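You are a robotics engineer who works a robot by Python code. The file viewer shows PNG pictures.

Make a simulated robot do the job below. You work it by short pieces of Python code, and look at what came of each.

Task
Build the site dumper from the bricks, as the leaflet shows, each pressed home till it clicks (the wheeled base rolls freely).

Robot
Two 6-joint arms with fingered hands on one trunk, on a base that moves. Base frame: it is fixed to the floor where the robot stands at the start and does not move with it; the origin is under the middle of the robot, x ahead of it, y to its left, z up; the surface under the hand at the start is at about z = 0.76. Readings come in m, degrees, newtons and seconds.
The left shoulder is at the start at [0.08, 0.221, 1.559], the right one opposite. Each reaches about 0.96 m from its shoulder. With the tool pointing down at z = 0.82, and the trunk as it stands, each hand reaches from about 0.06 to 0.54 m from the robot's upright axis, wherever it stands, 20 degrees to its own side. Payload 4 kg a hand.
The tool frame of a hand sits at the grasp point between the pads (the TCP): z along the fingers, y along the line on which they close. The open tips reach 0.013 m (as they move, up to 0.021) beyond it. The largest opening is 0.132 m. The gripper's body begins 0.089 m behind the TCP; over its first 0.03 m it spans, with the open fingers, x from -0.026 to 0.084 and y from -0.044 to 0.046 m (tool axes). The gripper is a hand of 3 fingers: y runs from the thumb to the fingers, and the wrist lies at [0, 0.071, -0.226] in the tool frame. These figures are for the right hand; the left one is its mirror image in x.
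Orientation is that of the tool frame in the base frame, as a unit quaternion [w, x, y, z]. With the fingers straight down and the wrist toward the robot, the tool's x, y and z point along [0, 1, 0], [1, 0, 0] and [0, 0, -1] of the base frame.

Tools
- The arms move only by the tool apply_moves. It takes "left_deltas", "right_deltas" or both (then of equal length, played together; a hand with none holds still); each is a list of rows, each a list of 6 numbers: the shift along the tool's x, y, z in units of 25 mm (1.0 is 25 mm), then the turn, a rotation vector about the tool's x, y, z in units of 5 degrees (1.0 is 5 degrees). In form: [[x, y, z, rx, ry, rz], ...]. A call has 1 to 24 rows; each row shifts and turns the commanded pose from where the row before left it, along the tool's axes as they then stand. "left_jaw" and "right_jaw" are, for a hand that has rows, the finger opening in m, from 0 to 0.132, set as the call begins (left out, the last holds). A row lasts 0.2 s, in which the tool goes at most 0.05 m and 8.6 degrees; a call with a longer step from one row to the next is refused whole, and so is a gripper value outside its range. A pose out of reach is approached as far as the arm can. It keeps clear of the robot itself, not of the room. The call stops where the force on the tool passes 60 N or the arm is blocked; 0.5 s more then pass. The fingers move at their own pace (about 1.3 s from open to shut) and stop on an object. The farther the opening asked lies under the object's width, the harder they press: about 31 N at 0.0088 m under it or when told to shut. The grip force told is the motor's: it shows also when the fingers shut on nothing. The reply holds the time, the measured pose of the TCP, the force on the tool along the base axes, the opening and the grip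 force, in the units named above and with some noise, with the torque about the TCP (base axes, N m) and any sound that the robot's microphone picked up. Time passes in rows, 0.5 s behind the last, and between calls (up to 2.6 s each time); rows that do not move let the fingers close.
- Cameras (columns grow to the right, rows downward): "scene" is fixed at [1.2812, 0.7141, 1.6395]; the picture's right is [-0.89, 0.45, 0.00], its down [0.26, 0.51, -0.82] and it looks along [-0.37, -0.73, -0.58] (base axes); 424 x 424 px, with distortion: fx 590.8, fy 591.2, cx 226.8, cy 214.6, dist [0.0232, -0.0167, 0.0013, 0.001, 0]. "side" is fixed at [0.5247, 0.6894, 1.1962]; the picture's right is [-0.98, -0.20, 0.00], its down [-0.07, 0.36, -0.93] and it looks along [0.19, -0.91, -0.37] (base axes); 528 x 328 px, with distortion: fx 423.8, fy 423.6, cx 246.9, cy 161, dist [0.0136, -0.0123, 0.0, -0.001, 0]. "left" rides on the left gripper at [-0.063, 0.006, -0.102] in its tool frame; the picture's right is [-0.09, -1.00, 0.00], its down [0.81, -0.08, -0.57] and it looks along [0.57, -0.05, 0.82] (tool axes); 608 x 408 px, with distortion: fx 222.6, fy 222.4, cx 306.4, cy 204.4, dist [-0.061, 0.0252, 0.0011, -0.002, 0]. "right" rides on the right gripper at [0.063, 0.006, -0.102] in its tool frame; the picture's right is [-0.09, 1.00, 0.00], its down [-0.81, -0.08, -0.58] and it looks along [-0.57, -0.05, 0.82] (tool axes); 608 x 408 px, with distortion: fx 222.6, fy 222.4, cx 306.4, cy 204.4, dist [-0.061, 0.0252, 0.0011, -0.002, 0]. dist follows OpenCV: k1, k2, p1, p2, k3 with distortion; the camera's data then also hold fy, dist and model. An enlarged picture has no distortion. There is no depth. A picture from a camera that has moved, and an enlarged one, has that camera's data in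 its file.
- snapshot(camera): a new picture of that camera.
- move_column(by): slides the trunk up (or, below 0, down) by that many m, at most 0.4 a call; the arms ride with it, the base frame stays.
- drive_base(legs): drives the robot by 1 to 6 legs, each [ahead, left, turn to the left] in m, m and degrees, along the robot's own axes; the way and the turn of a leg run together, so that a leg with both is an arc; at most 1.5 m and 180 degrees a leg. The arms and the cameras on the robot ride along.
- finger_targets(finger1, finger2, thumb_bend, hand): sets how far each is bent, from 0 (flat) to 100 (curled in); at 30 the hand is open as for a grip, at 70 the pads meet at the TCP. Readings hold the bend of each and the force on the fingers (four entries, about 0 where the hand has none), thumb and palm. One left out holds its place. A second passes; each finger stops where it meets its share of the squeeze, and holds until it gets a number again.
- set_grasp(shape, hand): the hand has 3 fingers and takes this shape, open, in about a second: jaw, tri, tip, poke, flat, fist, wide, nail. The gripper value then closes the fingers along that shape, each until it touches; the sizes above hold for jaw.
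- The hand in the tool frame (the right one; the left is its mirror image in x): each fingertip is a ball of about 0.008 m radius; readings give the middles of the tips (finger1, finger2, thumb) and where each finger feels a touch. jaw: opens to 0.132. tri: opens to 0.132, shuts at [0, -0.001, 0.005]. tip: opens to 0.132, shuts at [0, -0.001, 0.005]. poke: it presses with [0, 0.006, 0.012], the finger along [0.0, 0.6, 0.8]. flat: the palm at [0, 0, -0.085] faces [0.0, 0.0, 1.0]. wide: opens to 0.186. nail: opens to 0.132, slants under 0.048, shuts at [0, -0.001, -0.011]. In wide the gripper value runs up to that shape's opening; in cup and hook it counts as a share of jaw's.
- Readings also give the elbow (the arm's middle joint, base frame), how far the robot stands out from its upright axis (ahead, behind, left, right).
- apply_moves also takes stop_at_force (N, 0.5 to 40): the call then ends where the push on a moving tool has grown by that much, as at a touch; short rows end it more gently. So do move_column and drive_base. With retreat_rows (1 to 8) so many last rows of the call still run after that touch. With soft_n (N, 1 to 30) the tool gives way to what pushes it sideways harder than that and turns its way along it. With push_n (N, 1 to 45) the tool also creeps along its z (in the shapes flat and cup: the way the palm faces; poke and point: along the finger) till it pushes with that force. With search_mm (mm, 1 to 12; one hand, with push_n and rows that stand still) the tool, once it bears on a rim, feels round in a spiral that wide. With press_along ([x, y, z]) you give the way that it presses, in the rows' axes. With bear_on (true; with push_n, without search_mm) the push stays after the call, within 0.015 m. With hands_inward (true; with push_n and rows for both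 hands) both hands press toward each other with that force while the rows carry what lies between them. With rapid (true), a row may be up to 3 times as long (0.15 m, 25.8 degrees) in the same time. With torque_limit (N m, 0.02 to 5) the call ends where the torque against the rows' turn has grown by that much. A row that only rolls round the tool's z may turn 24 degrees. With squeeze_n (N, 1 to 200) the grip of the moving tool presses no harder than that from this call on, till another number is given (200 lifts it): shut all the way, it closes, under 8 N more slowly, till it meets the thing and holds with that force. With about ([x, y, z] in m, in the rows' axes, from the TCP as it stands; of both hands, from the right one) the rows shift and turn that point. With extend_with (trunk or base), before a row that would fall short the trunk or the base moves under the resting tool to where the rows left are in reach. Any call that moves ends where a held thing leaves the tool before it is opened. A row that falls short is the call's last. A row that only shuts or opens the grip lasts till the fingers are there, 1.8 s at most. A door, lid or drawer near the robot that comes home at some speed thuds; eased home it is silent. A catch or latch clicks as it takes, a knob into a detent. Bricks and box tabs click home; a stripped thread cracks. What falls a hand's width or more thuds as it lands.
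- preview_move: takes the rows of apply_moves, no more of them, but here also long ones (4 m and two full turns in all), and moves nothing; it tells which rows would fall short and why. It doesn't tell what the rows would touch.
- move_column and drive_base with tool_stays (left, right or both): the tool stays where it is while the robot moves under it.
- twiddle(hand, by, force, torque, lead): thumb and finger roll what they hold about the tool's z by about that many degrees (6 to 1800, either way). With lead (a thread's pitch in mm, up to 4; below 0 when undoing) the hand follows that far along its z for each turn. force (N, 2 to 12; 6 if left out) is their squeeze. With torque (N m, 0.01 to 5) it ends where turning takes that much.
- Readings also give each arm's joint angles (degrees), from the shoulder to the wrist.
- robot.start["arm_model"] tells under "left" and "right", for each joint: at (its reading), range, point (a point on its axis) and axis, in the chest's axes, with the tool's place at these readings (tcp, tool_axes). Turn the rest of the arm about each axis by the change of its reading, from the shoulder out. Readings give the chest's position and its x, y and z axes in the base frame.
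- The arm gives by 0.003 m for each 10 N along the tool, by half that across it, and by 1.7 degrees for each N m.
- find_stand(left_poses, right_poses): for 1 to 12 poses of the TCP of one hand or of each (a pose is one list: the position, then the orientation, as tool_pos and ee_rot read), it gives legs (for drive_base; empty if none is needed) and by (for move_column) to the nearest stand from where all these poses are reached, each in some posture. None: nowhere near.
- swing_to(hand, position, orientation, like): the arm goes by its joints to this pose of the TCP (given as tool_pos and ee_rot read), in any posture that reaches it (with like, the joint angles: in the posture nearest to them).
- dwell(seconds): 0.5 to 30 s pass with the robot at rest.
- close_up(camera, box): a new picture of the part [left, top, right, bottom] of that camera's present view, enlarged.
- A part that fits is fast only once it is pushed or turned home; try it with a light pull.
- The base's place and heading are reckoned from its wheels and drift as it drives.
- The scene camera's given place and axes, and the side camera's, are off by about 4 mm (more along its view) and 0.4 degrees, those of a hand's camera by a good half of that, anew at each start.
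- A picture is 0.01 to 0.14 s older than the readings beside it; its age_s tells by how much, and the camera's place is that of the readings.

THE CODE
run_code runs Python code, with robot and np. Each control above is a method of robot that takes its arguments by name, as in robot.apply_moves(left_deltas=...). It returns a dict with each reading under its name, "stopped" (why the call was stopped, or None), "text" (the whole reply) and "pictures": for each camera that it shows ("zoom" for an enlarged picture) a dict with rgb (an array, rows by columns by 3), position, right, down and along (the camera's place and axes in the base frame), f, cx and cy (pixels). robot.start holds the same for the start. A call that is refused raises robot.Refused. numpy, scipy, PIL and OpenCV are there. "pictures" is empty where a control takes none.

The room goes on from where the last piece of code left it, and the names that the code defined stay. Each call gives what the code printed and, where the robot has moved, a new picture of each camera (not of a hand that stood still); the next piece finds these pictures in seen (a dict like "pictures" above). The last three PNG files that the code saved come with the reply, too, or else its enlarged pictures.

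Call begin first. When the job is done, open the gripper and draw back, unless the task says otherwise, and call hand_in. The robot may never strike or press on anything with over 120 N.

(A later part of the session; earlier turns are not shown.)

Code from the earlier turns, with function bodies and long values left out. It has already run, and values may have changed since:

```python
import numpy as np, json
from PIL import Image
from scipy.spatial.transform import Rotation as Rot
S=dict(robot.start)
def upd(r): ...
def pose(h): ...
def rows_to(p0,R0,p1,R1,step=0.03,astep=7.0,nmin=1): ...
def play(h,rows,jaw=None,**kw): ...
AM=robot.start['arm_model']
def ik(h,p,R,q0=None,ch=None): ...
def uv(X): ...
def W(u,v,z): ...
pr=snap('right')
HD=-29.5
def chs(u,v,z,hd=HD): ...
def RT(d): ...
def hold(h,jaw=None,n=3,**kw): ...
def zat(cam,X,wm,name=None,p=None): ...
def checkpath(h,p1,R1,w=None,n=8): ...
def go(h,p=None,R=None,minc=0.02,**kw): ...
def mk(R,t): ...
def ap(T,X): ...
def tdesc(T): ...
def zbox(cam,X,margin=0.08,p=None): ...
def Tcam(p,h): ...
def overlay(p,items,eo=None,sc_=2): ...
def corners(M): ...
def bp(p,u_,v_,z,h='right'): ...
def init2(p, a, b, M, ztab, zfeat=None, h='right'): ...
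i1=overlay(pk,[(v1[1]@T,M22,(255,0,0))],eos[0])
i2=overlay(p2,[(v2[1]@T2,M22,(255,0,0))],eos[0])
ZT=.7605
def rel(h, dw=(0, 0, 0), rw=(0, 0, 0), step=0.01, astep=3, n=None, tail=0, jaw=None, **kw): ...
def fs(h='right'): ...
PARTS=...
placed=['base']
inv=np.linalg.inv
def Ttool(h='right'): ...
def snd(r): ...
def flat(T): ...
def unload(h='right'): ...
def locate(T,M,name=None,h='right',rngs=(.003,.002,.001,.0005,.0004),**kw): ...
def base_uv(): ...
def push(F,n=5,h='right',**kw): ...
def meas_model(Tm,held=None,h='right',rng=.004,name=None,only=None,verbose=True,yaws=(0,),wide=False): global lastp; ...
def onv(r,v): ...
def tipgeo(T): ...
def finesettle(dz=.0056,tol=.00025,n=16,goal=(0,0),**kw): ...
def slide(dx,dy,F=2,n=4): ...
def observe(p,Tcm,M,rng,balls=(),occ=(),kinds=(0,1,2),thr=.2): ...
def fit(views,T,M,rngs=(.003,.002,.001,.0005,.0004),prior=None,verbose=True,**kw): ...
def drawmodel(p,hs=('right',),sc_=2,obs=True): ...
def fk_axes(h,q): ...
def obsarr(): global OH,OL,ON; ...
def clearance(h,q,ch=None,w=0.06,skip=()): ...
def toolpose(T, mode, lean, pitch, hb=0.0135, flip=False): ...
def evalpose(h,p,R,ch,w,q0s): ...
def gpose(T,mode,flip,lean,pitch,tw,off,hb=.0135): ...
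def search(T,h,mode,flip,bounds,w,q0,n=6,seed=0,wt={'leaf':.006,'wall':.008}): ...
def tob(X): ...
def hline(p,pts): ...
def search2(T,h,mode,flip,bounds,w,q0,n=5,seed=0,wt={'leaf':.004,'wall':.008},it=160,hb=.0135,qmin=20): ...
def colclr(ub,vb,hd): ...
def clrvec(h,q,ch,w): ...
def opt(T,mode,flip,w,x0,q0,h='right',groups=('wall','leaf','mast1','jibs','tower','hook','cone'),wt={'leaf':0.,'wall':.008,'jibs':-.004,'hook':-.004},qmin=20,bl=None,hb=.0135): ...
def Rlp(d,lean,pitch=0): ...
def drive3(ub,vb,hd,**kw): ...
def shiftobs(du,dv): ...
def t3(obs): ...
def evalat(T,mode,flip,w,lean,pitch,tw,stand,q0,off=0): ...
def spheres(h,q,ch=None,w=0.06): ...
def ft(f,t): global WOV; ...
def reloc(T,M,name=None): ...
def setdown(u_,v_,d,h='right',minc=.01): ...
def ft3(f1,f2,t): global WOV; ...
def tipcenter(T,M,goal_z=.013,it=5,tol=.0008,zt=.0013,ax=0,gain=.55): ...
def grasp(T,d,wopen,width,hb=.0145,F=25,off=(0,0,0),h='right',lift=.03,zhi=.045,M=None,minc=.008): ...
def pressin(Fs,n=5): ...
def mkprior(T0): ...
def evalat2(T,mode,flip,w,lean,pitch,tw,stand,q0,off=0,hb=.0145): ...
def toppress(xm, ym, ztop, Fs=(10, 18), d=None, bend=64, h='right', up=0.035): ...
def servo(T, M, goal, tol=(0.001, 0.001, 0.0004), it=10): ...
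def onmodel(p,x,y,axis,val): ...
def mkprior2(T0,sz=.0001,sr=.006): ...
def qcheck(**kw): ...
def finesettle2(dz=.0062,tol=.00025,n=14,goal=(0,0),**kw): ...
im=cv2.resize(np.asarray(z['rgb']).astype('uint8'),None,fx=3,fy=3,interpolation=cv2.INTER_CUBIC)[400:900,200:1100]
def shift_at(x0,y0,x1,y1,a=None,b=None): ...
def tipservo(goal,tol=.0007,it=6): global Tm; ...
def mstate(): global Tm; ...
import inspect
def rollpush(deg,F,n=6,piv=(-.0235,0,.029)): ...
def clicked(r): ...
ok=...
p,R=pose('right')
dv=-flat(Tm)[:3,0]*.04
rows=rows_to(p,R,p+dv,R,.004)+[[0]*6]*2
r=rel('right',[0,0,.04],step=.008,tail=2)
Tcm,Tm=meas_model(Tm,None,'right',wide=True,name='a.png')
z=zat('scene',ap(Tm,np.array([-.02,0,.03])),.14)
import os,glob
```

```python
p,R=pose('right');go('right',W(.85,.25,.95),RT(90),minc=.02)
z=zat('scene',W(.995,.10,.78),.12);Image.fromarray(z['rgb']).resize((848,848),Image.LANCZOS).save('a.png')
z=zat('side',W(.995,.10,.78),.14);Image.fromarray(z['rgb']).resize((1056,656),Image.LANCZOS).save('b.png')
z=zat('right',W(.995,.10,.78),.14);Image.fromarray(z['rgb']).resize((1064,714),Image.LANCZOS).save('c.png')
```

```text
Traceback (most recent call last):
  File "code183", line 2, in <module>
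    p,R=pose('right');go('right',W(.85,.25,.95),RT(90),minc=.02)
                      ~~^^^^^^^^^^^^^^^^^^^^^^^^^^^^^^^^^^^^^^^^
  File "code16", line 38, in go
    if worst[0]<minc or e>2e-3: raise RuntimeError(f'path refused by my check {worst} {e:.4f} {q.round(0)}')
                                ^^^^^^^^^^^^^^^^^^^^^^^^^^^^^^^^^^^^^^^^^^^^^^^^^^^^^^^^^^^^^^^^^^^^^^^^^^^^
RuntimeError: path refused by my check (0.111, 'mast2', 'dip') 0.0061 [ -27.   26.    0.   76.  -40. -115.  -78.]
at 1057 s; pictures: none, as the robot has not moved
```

```python
z=zat('scene',W(.995,.10,.78),.12);Image.fromarray(z['rgb']).resize((848,848),Image.LANCZOS).save('a.png')
z=zat('side',W(.995,.10,.78),.14);Image.fromarray(z['rgb']).resize((1056,656),Image.LANCZOS).save('b.png')
z=zat('right',W(.995,.10,.78),.14);Image.fromarray(z['rgb']).resize((1064,714),Image.LANCZOS).save('c.png')
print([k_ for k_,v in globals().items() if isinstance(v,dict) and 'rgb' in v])
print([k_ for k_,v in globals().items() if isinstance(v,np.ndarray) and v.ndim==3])
print(list(zip(ON,OL.round(3).tolist(),OH.round(3).tolist())))
```

```text
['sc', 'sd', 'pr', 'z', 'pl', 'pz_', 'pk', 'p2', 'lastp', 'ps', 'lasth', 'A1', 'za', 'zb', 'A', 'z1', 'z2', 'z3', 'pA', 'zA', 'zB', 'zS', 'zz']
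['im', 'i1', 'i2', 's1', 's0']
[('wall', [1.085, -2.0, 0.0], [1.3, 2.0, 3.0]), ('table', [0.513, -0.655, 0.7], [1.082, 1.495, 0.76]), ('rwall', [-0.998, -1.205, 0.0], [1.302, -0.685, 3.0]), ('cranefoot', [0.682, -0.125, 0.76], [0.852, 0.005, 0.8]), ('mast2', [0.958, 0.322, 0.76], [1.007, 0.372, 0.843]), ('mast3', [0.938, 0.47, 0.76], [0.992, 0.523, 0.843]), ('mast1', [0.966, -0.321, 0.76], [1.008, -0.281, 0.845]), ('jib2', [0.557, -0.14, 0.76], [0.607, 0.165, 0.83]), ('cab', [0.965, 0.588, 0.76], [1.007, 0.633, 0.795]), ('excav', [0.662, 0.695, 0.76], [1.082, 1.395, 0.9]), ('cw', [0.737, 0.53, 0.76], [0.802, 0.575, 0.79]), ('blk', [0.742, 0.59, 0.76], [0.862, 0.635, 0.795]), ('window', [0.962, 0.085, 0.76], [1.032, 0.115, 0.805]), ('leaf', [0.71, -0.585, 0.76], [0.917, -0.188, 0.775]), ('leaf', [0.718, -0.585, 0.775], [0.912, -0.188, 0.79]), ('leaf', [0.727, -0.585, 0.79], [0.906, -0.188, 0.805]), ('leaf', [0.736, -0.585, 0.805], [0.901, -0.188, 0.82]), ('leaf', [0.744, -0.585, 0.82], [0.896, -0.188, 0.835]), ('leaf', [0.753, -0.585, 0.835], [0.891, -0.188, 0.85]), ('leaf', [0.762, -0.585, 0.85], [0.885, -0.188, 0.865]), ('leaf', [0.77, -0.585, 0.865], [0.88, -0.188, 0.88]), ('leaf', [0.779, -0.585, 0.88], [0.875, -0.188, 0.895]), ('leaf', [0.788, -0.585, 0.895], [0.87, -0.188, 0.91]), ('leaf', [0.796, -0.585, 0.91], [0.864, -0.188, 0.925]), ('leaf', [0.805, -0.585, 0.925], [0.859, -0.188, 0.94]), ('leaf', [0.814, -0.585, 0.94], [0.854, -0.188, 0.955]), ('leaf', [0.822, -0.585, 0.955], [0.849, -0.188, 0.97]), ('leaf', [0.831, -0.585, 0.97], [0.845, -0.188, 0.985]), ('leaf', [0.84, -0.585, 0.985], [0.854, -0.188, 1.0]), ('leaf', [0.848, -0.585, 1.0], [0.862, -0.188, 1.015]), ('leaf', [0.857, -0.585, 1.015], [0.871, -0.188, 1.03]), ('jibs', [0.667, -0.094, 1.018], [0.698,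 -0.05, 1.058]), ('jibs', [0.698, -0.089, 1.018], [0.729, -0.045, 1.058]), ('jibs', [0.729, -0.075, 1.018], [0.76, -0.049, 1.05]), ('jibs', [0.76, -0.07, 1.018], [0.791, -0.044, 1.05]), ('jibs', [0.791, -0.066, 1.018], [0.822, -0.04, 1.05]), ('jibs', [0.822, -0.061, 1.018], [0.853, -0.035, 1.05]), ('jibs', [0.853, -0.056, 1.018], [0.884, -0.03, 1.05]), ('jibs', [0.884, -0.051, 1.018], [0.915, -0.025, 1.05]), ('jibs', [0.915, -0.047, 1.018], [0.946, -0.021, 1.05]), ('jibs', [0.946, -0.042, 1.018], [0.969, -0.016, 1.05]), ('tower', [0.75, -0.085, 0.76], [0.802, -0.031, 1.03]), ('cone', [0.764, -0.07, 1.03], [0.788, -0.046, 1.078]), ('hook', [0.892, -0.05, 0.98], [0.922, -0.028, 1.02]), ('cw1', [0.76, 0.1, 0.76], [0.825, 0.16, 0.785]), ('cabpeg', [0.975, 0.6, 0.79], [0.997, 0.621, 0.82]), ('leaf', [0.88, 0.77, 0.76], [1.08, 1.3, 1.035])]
at 1057 s; pictures: a.png, b.png, c.png
```

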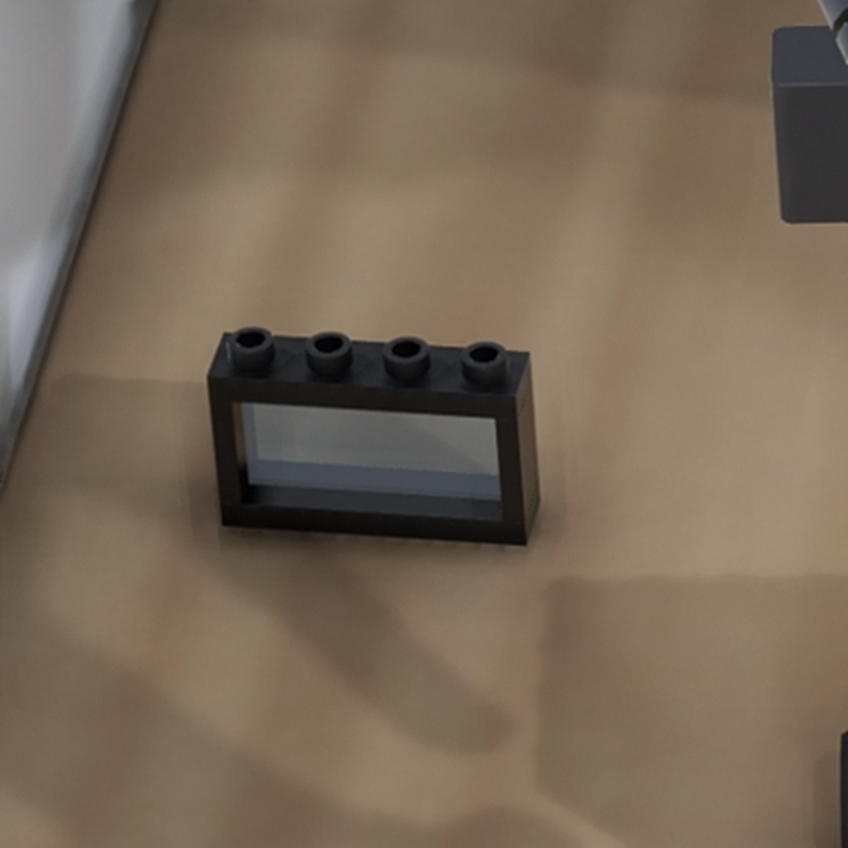

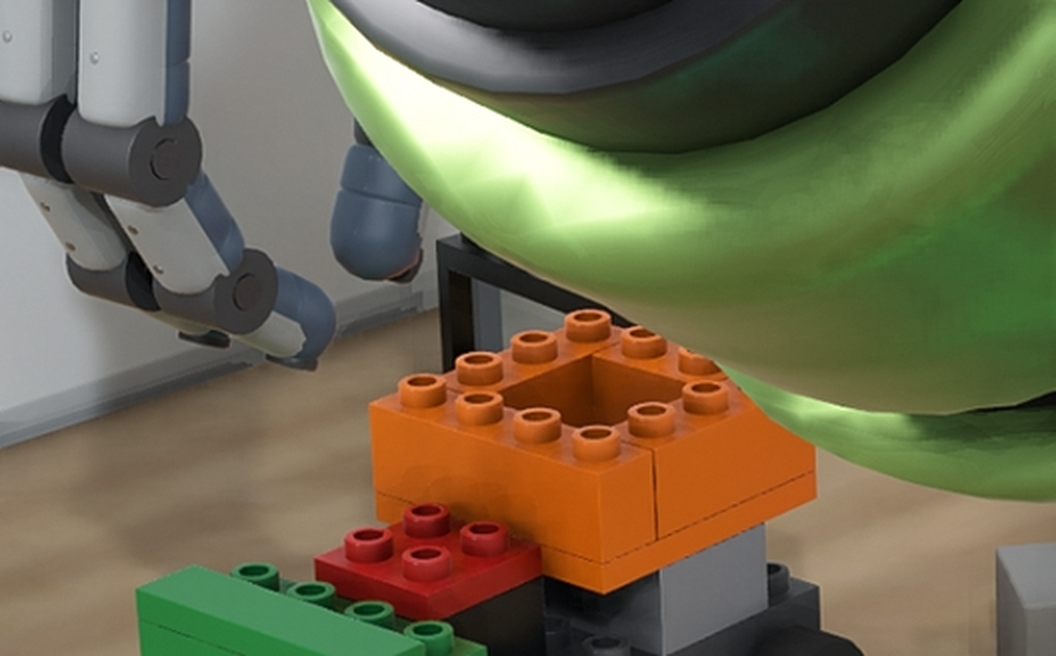

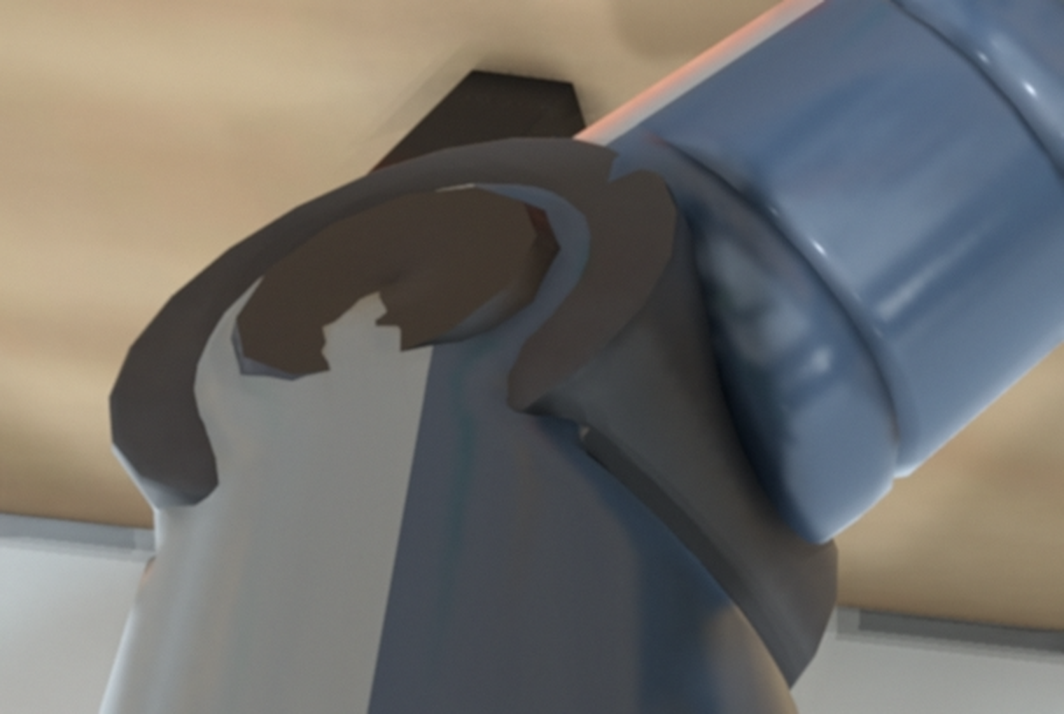

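```python
names=['sc','sd','pr','pl','pz_','pk','p2','ps','A1','za','zb','A','z1','z2','z3','pA','zA','zB','zS','zz']
ims=[np.asarray(globals()[n]['rgb']).astype('uint8') for n in names]+[im,i1,i2]
sheet=Image.new('RGB',(6*240,4*180))
from PIL import ImageDraw
for i,(n,a) in enumerate(zip(names+['im','i1','i2'],ims)):
    t=Image.fromarray(np.asarray(a).astype('uint8')[...,:3]).resize((240,180));ImageDraw.Draw(t).text((2,2),n,fill=(255,0,0));sheet.paste(t,(240*(i%6),180*(i//6)))
sheet.save('a.png')
```

```text
at 1057 s; pictures: a.png
```

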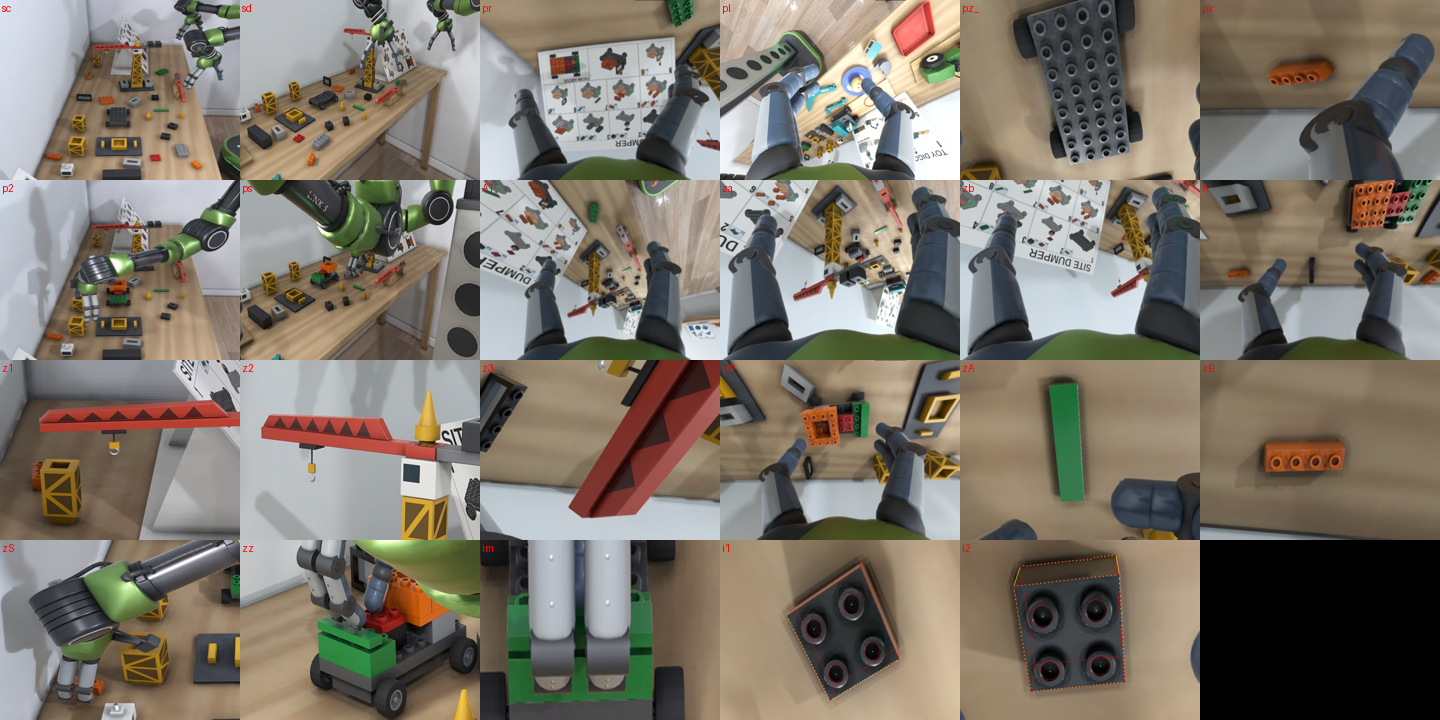

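```python
a=np.asarray(pr['rgb']).astype('uint8');print(a.shape)
t=Image.fromarray(a).crop((130,70,520,350)).rotate(180).resize((1560,1120),Image.LANCZOS);t.save('a.png')
```

```text
(408, 608, 3)
at 1057 s; pictures: a.png
```

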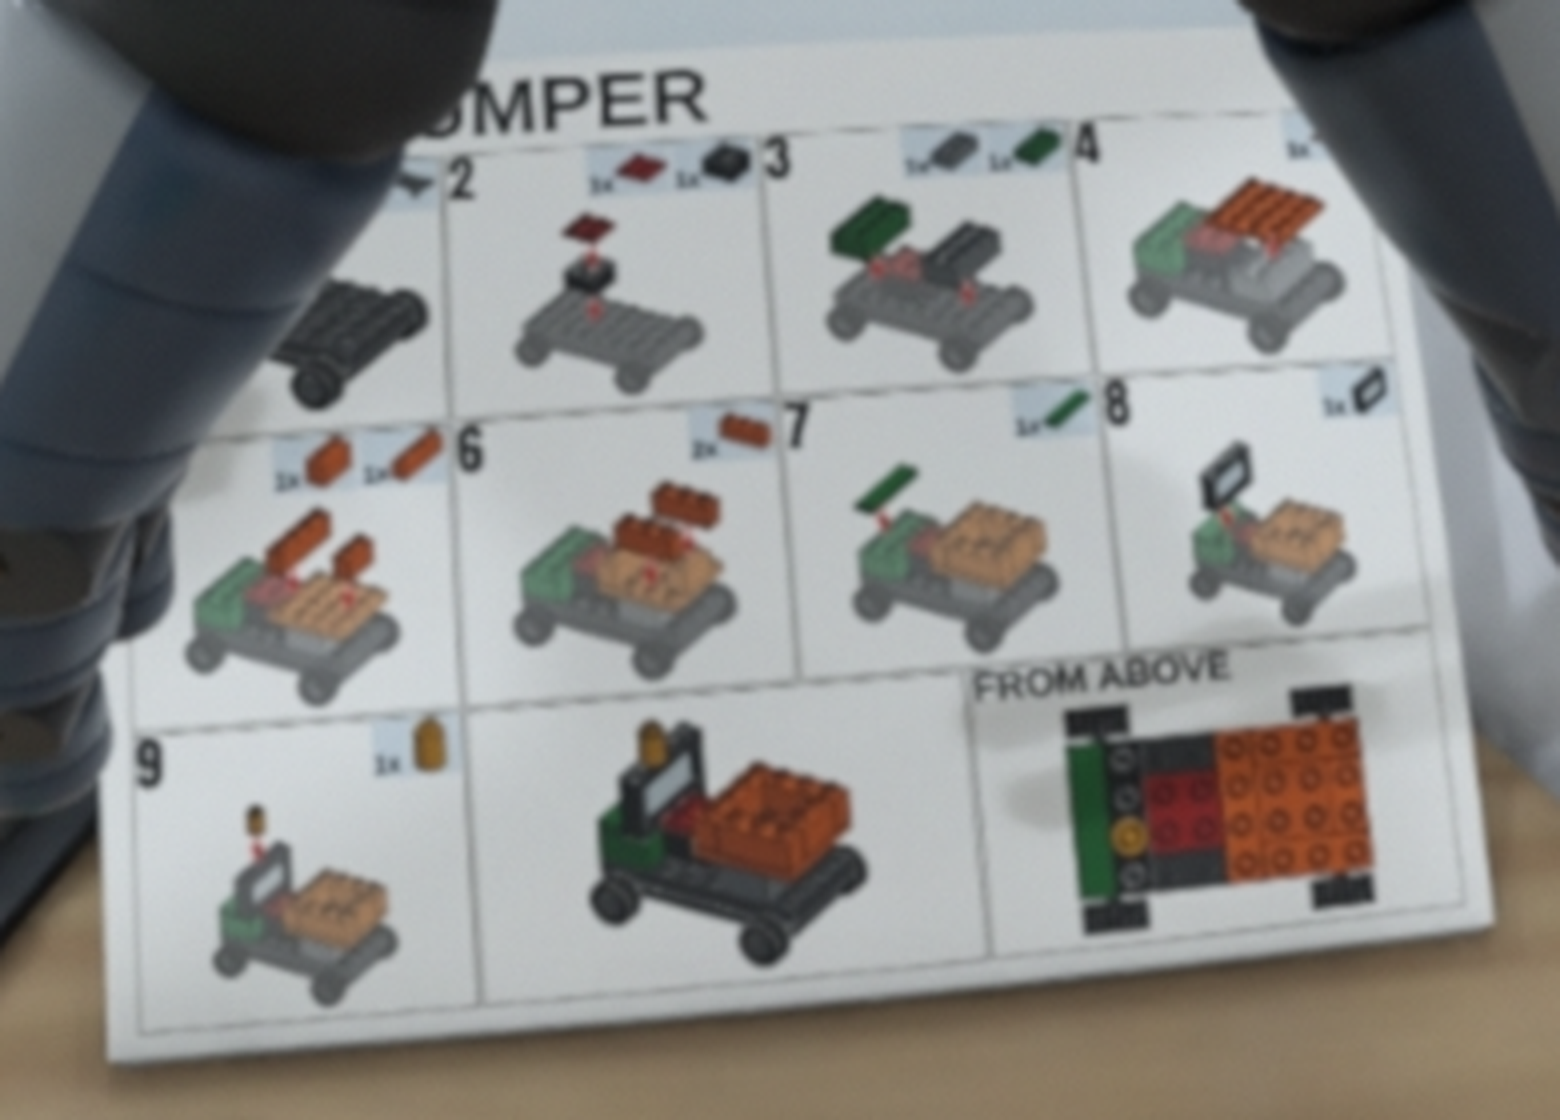

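```python
MW=PARTS['window'][0]
z=zat('scene',W(.995,.10,.78),.12);s_=z['rgb'].shape[1]/848
A_=bp(z,252*s_,338*s_,ZT+.0427,None) if False else None
def bpz(p,x,y,zz):
    d=np.array(p['along'])+np.array(p['right'])*(x-p['cx'])/p['f']+np.array(p['down'])*(y-p['cy'])/p['f'];o=np.array(p['position']);return o+d*(zz-o[2])/d[2]
a_=bpz(z,252*s_,338*s_,ZT+.0427);b_=bpz(z,484*s_,352*s_,ZT+.0427);print(uv(a_),uv(b_),np.linalg.norm(a_-b_))
d_=a_-b_;TW=mk(Rot.from_euler('z',np.arctan2(d_[1],d_[0])).as_matrix(),[*((a_+b_)/2)[:2],ZT]);print(tdesc(TW))
q0=np.array(S['right_joint angles'],float);print(q0,base_uv())
iw=ON.index('window');OLw,OHw=OL[iw].copy(),OH[iw].copy();OL[iw]=[5,5,5];OH[iw]=[5.1,5.1,5.1]
res=[]
for x0 in ([.42,.2,1.5,4,0,0,0,20],[.42,.3,1.5,4,0,0,0,0],[.42,.1,1.5,4,0,0,0,50]):
    res.append(opt(TW,'across',0,.035,np.array(x0,float),q0,bl=[(-1,3),(-2,2)],hb=.0354,qmin=30))
```

```text
[1.0266 0.1027 0.8032] [0.979  0.1055 0.8032] 0.047689010130029144
(array([1.0028, 0.1041, 0.7605]), np.float64(-3.33), array([ 0., -0.,  1.]))
[ -34.4   31.1    0.    56.4  -43.3 -110.9  -67.2] (array([0.2848, 0.2952]), -29.7)
across 0 BAD t 0.058 [0.56, -0.266, 1.58, 3.0, -0.933, -8.0, 0.002, 68.468] [-15, 27, 0, 30, -17, -20, -162] [(0.055, 'cw1', 'dip'), (0.058, 'cone', 'cuff'), (0.068, 'mast2', 'pip'), (0.074, 'jibs', 'fore')]
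across 0 BAD t 0.022 [0.56, -0.233, 1.58, 3.0, -2.0, -8.0, 0.002, 33.287] [-43, 27, 0, 30, -25, -21, -162] [(0.026, 'jibs', 'fore'), (0.03, 'cone', 'fore'), (0.048, 'tower', 'fore'), (0.059, 'hook', 'fore')]
across 0 BAD t 0.027 [0.56, -0.209, 1.58, 3.0, -2.0, -8.0, 0.002, 19.147] [-58, 30, 0, 30, -26, -23, -162] [(0.027, 'cone', 'fore'), (0.044, 'jibs', 'fore'), (0.052, 'cw1', 'tip'), (0.053, 'tower', 'fore')]
at 1057 s; pictures: 2068_zoom.png
```

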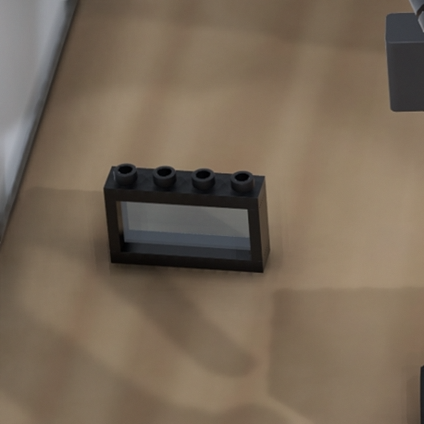

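```python
TW[:3,3]=W(.999,.102,ZT)
res=[]
for x0 in ([.42,.2,1.5,3,0,0,0,20],[.42,.3,1.5,3,0,0,0,0],[.42,.1,1.5,3,0,0,0,50]):
    res.append(opt(TW,'across',1,.035,np.array(x0,float),q0,bl=[(-1,3),(-2,2)],hb=.0354,qmin=30))
for st_ in ([.42,.2,1.5,20],[.42,.3,1.47,10],[.42,.25,1.47,0],[.40,.295,1.45,0],[.42,.295,1.45,0],[.44,.295,1.47,0]):
    evalat2(TW,'across',1,.035,2,0,0,st_,q0,hb=.0354);print(colclr(st_[0],st_[1],HD+st_[3]))
```

```text
across 1 ok t 0.052 [0.414, 0.201, 1.495, 3.0, -0.158, 4.743, 0.002, 19.628] [0, 14, 0, 63, -38, -89, -66] [(0.044, 'wall', 'box'), (0.058, 'jibs', 'elbow'), (0.072, 'cone', 'elbow'), (0.085, 'tower', 'cuff')]
across 1 ok t 0.052 [0.414, 0.301, 1.496, 3.0, -0.209, 3.759, 0.002, -0.476] [-11, 25, 0, 46, -40, -80, -68] [(0.044, 'wall', 'box'), (0.101, 'jibs', 'palm'), (0.113, 'hook', 'palm'), (0.126, 'cone', 'elbow')]
across 1 ok t 0.052 [0.415, 0.119, 1.515, 3.0, 0.703, 5.219, 0.002, 50.213] [29, 2, 0, 74, -39, -90, -65] [(0.044, 'wall', 'box'), (0.056, 'jibs', 'elbow'), (0.067, 'cone', 'elbow'), (0.083, 'tower', 'cuff')]
[0.42, 0.2, 1.5, 20] 2 0 e 0.0000 [0, 15, 0, 61, -37, -92, -62] [(0.032, 'wall', 'wrist'), (0.065, 'jibs', 'elbow'), (0.069, 'cone', 'elbow'), (0.087, 'tower', 'elbow')] L (0.309, 'table', 'elbow')
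(np.float64(0.10720281813998528), np.float64(0.4797090307807114), np.float64(0.5136574471776847))
[0.42, 0.3, 1.47, 10] 2 0 e 0.0000 [1, 15, 0, 65, -39, -89, -73] [(0.036, 'wall', 'wrist'), (0.095, 'jibs', 'elbow'), (0.113, 'tower', 'elbow'), (0.114, 'cone', 'elbow')] L (0.237, 'excav', 'tip')
(np.float64(0.1246120516605867), np.float64(0.5935214346329934), np.float64(0.6383088138641724))
[0.42, 0.25, 1.47, 0] 2 0 e 0.0000 [-16, 26, 0, 50, -38, -89, -65] [(0.033, 'wall', 'wrist'), (0.08, 'jibs', 'elbow'), (0.087, 'cone', 'elbow'), (0.101, 'tower', 'elbow')] L (0.15, 'excav', 'tip')
(np.float64(0.14100000000000001), np.float64(0.535), np.float64(0.62))
[0.4, 0.295, 1.45, 0] 2 0 e 0.0000 [-11, 26, 0, 52, -39, -88, -71] [(0.035, 'wall', 'wrist'), (0.093, 'jibs', 'elbow'), (0.109, 'cone', 'elbow'), (0.113, 'tower', 'elbow')] L (0.154, 'excav', 'tip')
(np.float64(0.16099999999999998), np.float64(0.58), np.float64(0.665))
[0.42, 0.295, 1.45, 0] 2 0 e 0.0000 [-11, 22, 0, 59, -39, -91, -72] [(0.036, 'wall', 'wrist'), (0.085, 'jibs', 'elbow'), (0.104, 'cone', 'elbow'), (0.104, 'tower', 'elbow')] L (0.138, 'excav', 'tip')
(np.float64(0.14100000000000001), np.float64(0.58), np.float64(0.665))
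[0.44, 0.295, 1.47, 0] 2 0 e 0.0000 [-11, 19, 0, 60, -39, -89, -70] [(0.035, 'wall', 'wrist'), (0.088, 'jibs', 'elbow'), (0.104, 'cone', 'elbow'), (0.108, 'tower', 'elbow')] L (0.136, 'excav', 'tip')
(np.float64(0.121), np.float64(0.58), np.float64(0.665))
at 1057 s; pictures: none, as the robot has not moved
```

```python
def ev(stand,p,R,w=.035,q=None):
    ch=chs(*stand[:3],HD+stand[3]);q,e=ik('right',p,R,np.array(S['right_joint angles'],float) if q is None else q,ch)
    print(stand,uv(p).round(3),'e %.4f'%e,q.round(0).astype(int).tolist(),clearance('right',q,ch,w,skip=('table',))[:3]);return q
print(AM['right']['range'])
pw=ap(flat(Tm),np.array([-.04,0,.0192+.0354+.0045]))
for st_ in ([.42,.3,1.47,10],[.40,.3,1.47,10],[.38,.3,1.45,15],[.38,.3,1.47,15],[.37,.28,1.46,20]):
    ev(st_,*gpose(TW,'across',1,2,0,0,0,hb=.0354))
    ev(st_,pw,Rlp(94,2));ev(st_,pw+[0,0,.04],Rlp(94,2))
    print()
ph=W(.92,.22,.885)
for st_ in ([.285,.295,1.45,0],[.285,.295,1.45,15],[.38,.3,1.45,15]): ev(st_,ph,Rlp(90,5))
print(base_uv(),S['chest position'])
```

```text
[[-107.0, 107.0], [-66.0, 124.0], [0.0, 0.0], [2.0, 147.0], [-164.0, 164.0], [-115.0, 115.0], [-172.0, 172.0]]
[0.42, 0.3, 1.47, 10] [0.998 0.102 0.8  ] e 0.0000 [1, 15, 0, 65, -39, -89, -73] [(0.036, 'wall', 'wrist'), (0.095, 'jibs', 'elbow'), (0.113, 'tower', 'elbow')]
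[0.42, 0.3, 1.47, 10] [0.837 0.288 0.851] e 0.0000 [-32, 1, 0, 91, -35, -114, -60] [(0.102, 'mast2', 'dip'), (0.112, 'cw1', 'tip'), (0.124, 'jibs', 'elbow')]
[0.42, 0.3, 1.47, 10] [0.837 0.288 0.891] e 0.0164 [-31, -1, 0, 100, -36, -115, -65] [(0.107, 'mast2', 'tip'), (0.12, 'jibs', 'elbow'), (0.13, 'cw1', 'tip')]

[0.4, 0.3, 1.47, 10] [0.998 0.102 0.8  ] e 0.0000 [1, 19, 0, 60, -39, -88, -72] [(0.036, 'wall', 'wrist'), (0.101, 'jibs', 'elbow'), (0.116, 'hook', 'palm')]
[0.4, 0.3, 1.47, 10] [0.837 0.288 0.851] e 0.0000 [-30, 4, 0, 89, -36, -113, -61] [(0.102, 'mast2', 'dip'), (0.112, 'cw1', 'tip'), (0.135, 'jibs', 'elbow')]
[0.4, 0.3, 1.47, 10] [0.837 0.288 0.891] e 0.0118 [-30, 2, 0, 97, -37, -115, -66] [(0.108, 'mast2', 'tip'), (0.132, 'cw1', 'tip'), (0.132, 'jibs', 'elbow')]

[0.38, 0.3, 1.45, 15] [0.998 0.102 0.8  ] e 0.0000 [7, 18, 0, 64, -39, -90, -76] [(0.037, 'wall', 'wrist'), (0.1, 'jibs', 'elbow'), (0.116, 'hook', 'palm')]
[0.38, 0.3, 1.45, 15] [0.837 0.288 0.851] e 0.0000 [-24, 3, 0, 93, -37, -115, -65] [(0.102, 'mast2', 'dip'), (0.112, 'cw1', 'tip'), (0.14, 'jibs', 'elbow')]
[0.38, 0.3, 1.45, 15] [0.837 0.288 0.891] e 0.0179 [-23, 1, 0, 101, -38, -115, -70] [(0.107, 'mast2', 'tip'), (0.129, 'cw1', 'tip'), (0.137, 'jibs', 'elbow')]

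[0.38, 0.3, 1.47, 15] [0.998 0.102 0.8  ] e 0.0000 [7, 19, 0, 59, -39, -87, -73] [(0.036, 'wall', 'wrist'), (0.102, 'jibs', 'palm'), (0.116, 'hook', 'palm')]
[0.38, 0.3, 1.47, 15] [0.837 0.288 0.851] e 0.0000 [-24, 3, 0, 90, -36, -112, -63] [(0.102, 'mast2', 'dip'), (0.112, 'cw1', 'tip'), (0.143, 'jibs', 'elbow')]
[0.38, 0.3, 1.47, 15] [0.837 0.288 0.891] e 0.0091 [-23, 2, 0, 97, -37, -115, -67] [(0.109, 'mast2', 'tip'), (0.133, 'cw1', 'tip'), (0.141, 'jibs', 'elbow')]

[0.37, 0.28, 1.46, 20] [0.998 0.102 0.8  ] e 0.0000 [11, 18, 0, 63, -39, -89, -74] [(0.036, 'wall', 'wrist'), (0.097, 'jibs', 'elbow'), (0.115, 'tower', 'elbow')]
[0.37, 0.28, 1.46, 20] [0.837 0.288 0.851] e 0.0000 [-20, 3, 0, 91, -36, -114, -63] [(0.102, 'mast2', 'dip'), (0.112, 'cw1', 'tip'), (0.133, 'jibs', 'elbow')]
[0.37, 0.28, 1.46, 20] [0.837 0.288 0.891] e 0.0165 [-19, 1, 0, 99, -37, -115, -67] [(0.107, 'mast2', 'tip'), (0.13, 'cw1', 'tip'), (0.13, 'jibs', 'elbow')]

[0.285, 0.295, 1.45, 0] [0.919 0.22  0.885] e 0.0000 [-22, 33, 0, 54, -39, -99, -69] [(0.071, 'mast2', 'dip'), (0.125, 'wall', 'box'), (0.13, 'cw1', 'tip')]
[0.285, 0.295, 1.45, 15] [0.919 0.22  0.885] e 0.0000 [-6, 22, 0, 73, -40, -104, -74] [(0.071, 'mast2', 'dip'), (0.125, 'wall', 'box'), (0.13, 'cw1', 'tip')]
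[0.38, 0.3, 1.45, 15] [0.919 0.22  0.885] e 0.0000 [-10, 7, 0, 93, -41, -110, -74] [(0.071, 'mast2', 'dip'), (0.125, 'wall', 'box'), (0.127, 'jibs', 'elbow')]
(array([0.2848, 0.2952]), -29.7) [0.3948, 0.1165, 1.4563]
at 1057 s; pictures: none, as the robot has not moved
```

```python
go('right',W(.85,.26,.90),Rlp(90,6),minc=.02)
r=upd(robot.drive_base(legs=[[0,0,25.]],tool_stays='right'));print(r['stopped'],base_uv(),uv(pose('right')[0]),S['right_joint angles'],snd(r))
go('right',W(.91,.23,.895),Rlp(90,5),minc=.02)
r=upd(robot.move_column(by=float(1.50-S['chest position'][2]),tool_stays='right'));print(r['stopped'],S['chest position'],uv(pose('right')[0]),S['right_joint angles'])
drive3(.38,.30,HD+15,tool_stays='right');print(S['right_joint angles'],uv(pose('left')[0]))
```

```text
right t 1058.4 p [ 0.8679 -0.1897  0.9006] z [ 0.092 -0.045 -0.995] yaw_y 60.78 F [0.1, -0.1, -0.8] w 0.0154 gf 0.0 stop None
None (array([0.2847, 0.2955]), -4.7) [0.8475 0.2605 0.9011] [-3.7, 7.1, 0.0, 95.5, -40.7, -113.0, -72.5] []
right t 1064.3 p [ 0.9069 -0.248   0.8956] z [ 0.077 -0.039 -0.996] yaw_y 60.8 F [-0.5, -0.6, 0.4] w 0.0154 gf 0.0 stop None
None [0.3938, 0.1167, 1.4991] [0.9111 0.2306 0.8952] [3.3, 14.7, 0.0, 77.5, -39.2, -101.5, -71.9]
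turned None
drove None (array([0.3754, 0.2953]), -14.6) [] hand [0.9133 0.2333 0.8966]
[-12.2, 7.0, 0.0, 87.7, -39.0, -107.3, -68.5] [0.3339 0.8656 1.0428]
at 1071 s; pictures: scene, right, left, side
```

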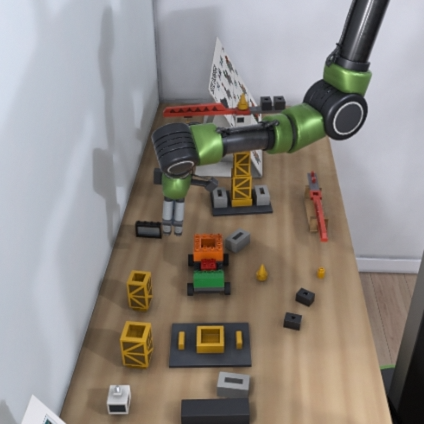

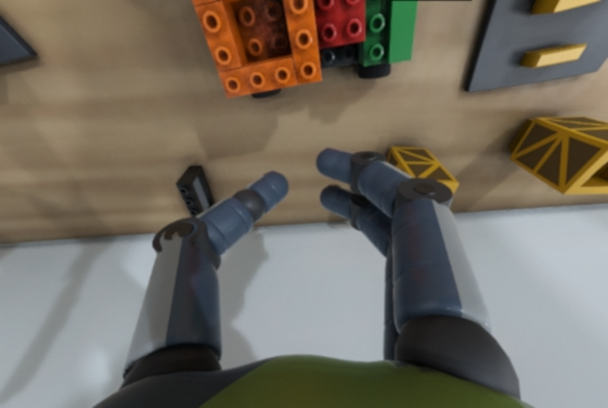

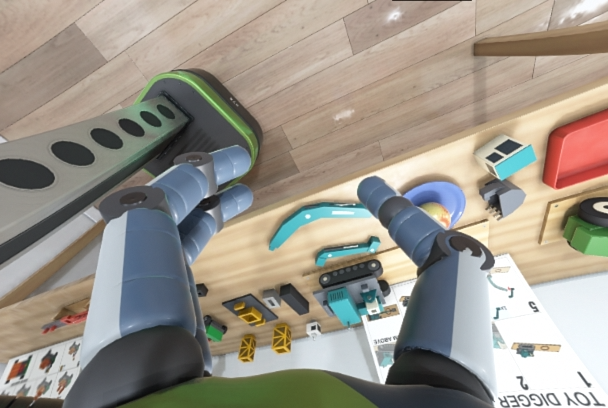

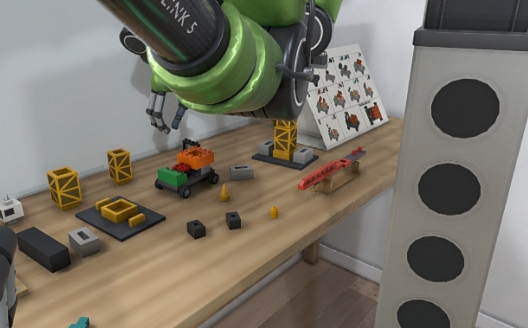

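```python
go('right',W(.975,.105,.865),Rlp(87,3),minc=.02,jaw=.04,step=.02);hold('right',None,2)
z=zbox('right',ap(TW,corners(MW)),.5);Image.fromarray(z['rgb']).save('a.png');zW=z
Image.fromarray(overlay(z,[(inv(Tcam(z,'right'))@TW,MW,(0,255,0))])).save('b.png')
```

```text
right t 1072.9 p [ 0.8975 -0.3875  0.8653] z [ 0.045 -0.024 -0.999] yaw_y 57.34 F [-0.4, -0.3, 0.9] w 0.0385 gf 0.0 stop None
at 1073 s; pictures: scene, right, side, a.png, b.png
```

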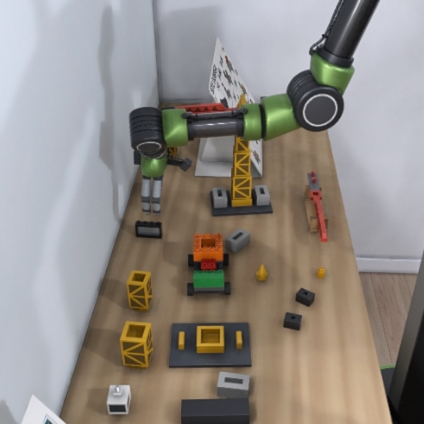

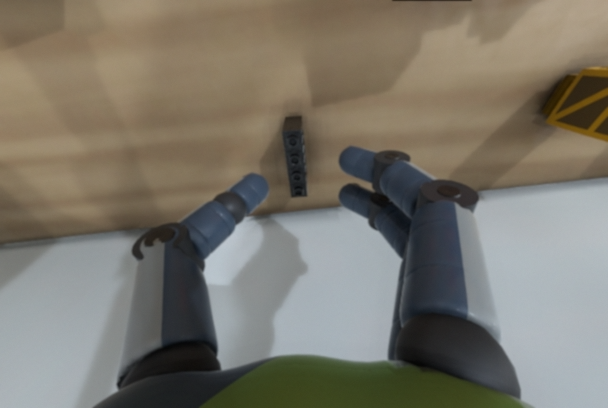

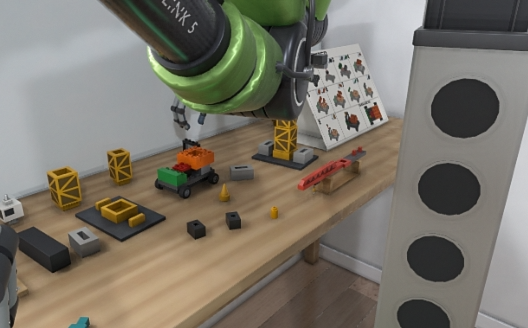

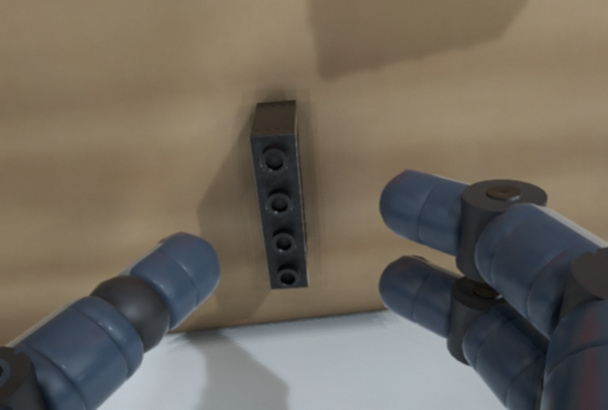

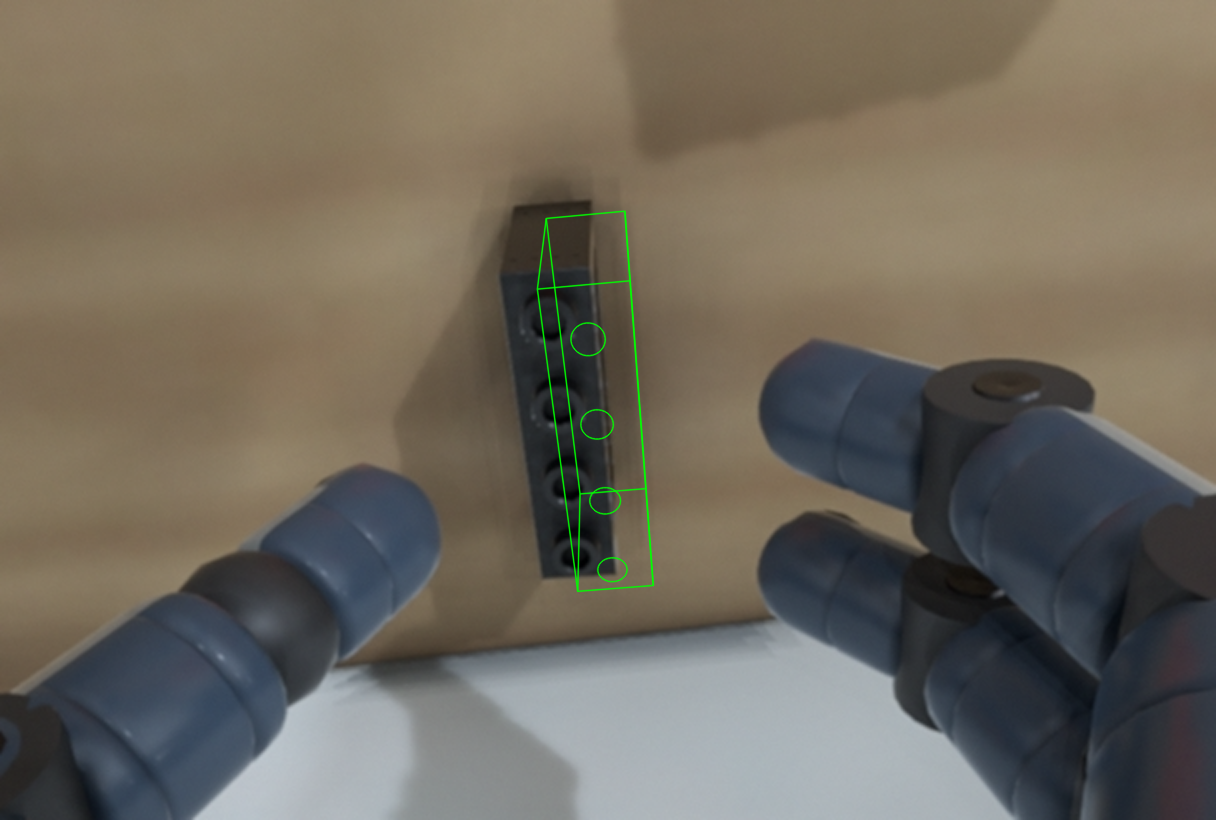

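```python
print('wall line',uv(bp(zW,180,334,ZT)),uv(bp(zW,380,310,ZT)))
TW=init2(zW,(274,159),(288,276),MW,ZT);TW=locate(TW,MW,None,rngs=(.0015,.001,.0005,.0004))
dW=tdesc(TW)[1]+90;print(dW)
c=TW[:3,3];Rg=Rlp(dW,1.5)
go('right',np.r_[c[:2],ZT+.0384+.028]-Rg@np.array([0,0,.0045]),Rg,minc=.02,step=.012,jaw=.034);hold('right',None,2)
TW=locate(TW,MW,'a.png',rngs=(.002,.001,.0005,.0004));print(S['right_joint angles'],clearance('right',np.array(S['right_joint angles']),w=.034)[:3])
tipgeo(inv(Ttool('right'))@TW)
```

```text
wall line [1.0742 0.0253 0.7605] [1.0742 0.1325 0.7605]
 fit: edges [120] studs [4] inl 0.99 grow -0.08
located [0.9949 0.0955 0.7595] -4.16 [-0.002 -0.     1.   ]
85.84
right t 1075.0 p [ 0.9141 -0.4081  0.8319] z [ 0.029 -0.015 -0.999] yaw_y 56.51 F [0.0, -0.3, -1.0] w 0.0342 gf 0.1 stop None
 fit: edges [172] studs [4] inl 0.91 grow -0.14
located [0.9939 0.0949 0.7589] -4.26 [ 0.002 -0.001  1.   ]
[8.1, 18.4, 0.0, 61.7, -39.4, -87.9, -74.1] [(0.039, 'wall', 'wrist'), (0.084, 'jibs', 'palm'), (0.1, 'hook', 'palm')]
 tips in part frame [[-10.0, 24.2, 66.8], [13.9, 24.1, 68.6], [1.8, -26.4, 68.6]]
at 1075 s; pictures: scene, right, side, a.png
```

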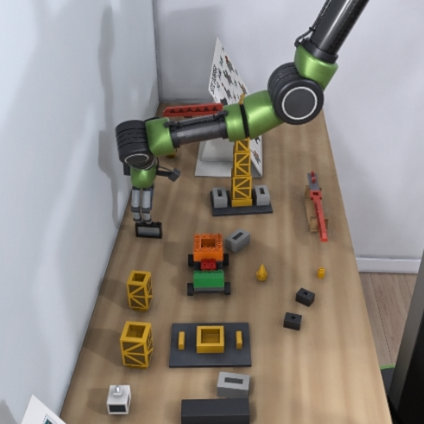

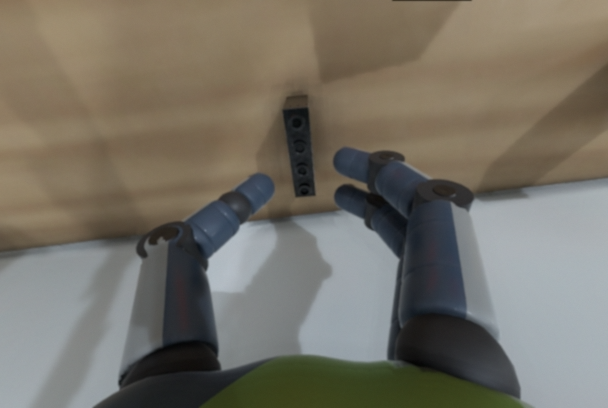

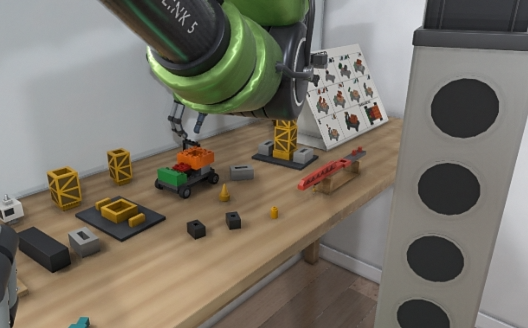

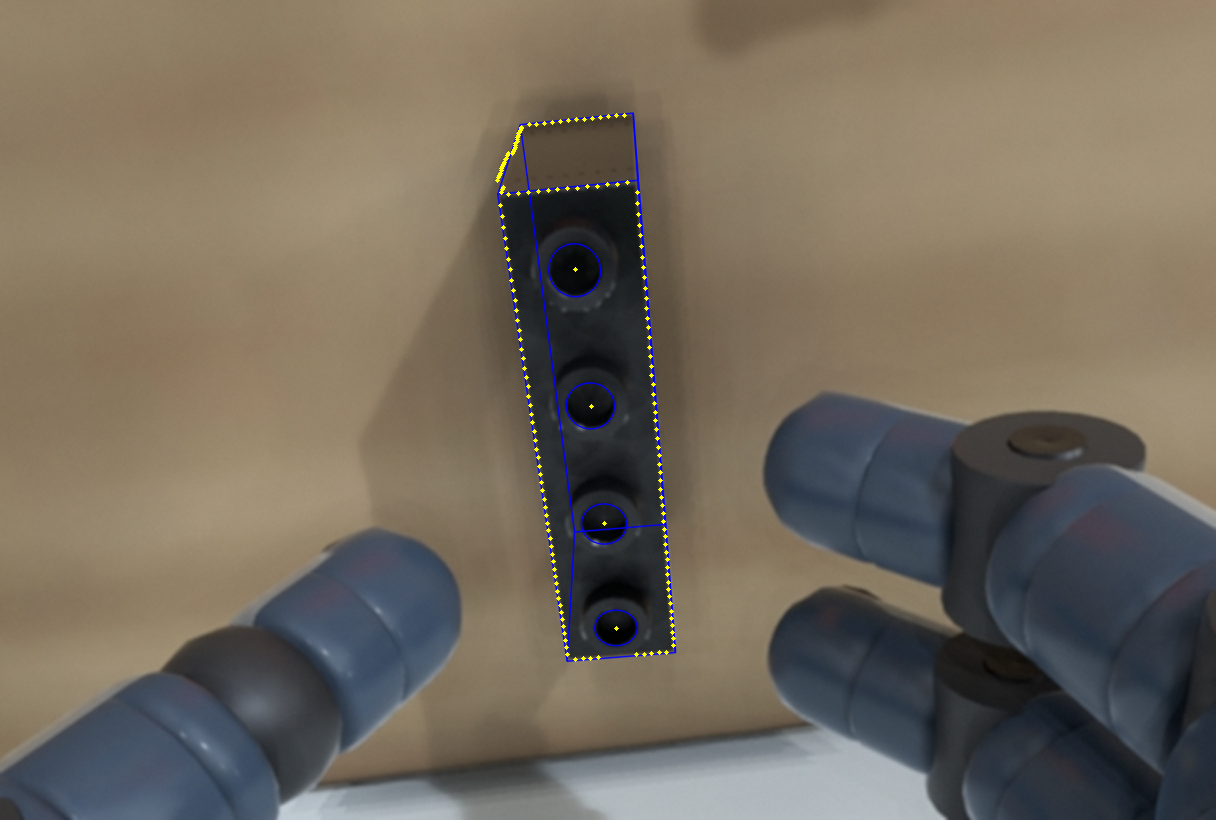

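```python
ZTs=ZT;ZT=.7592
try:
    TW,ok=servo(TW,MW,(0,.0007,.050),tol=(.001,.001,.002))
    TW,ok=servo(TW,MW,(0,.0007,.0403),tol=(.001,.0008,.0004))
finally: ZT=ZTs
print(ok);fs();Tth=inv(Ttool('right'))@TW;tipgeo(Tth)
z=zat('scene',TW[:3,3]+[0,0,.03],.12);Image.fromarray(z['rgb']).resize((848,848),Image.LANCZOS).save('b.png')
```

```text
tcp in part mm [ 2.17  1.08 70.89]
 tcp in part mm [ 0.68  0.9  48.47]
 tcp in part mm [ 0.69  0.88 48.51]
 tcp in part mm [-1.11  1.45 39.31]
 tcp in part mm [-0.18 -0.   39.6 ]
 tcp in part mm [-0.32  0.31 41.23]
 tcp in part mm [-0.52  0.67 40.61]
True
  F [0.1, 0.4, 0.1] M [0.0, 0.0, 0.01] w 0.0342 gf 0.0 ff [0.1, 0.1, 0.0, 0.0, 0.0, 0.0] tips [[0.012, 0.0247, 0.0058], [-0.0119, 0.0245, 0.0049], [0.0004, -0.026, 0.0043]] uv [0.9929 0.0951 0.8009]
 tips in part frame [[-13.0, 25.3, 34.6], [10.8, 25.1, 36.2], [-1.4, -25.4, 36.4]]
at 1080 s; pictures: scene, right, side, b.png
```

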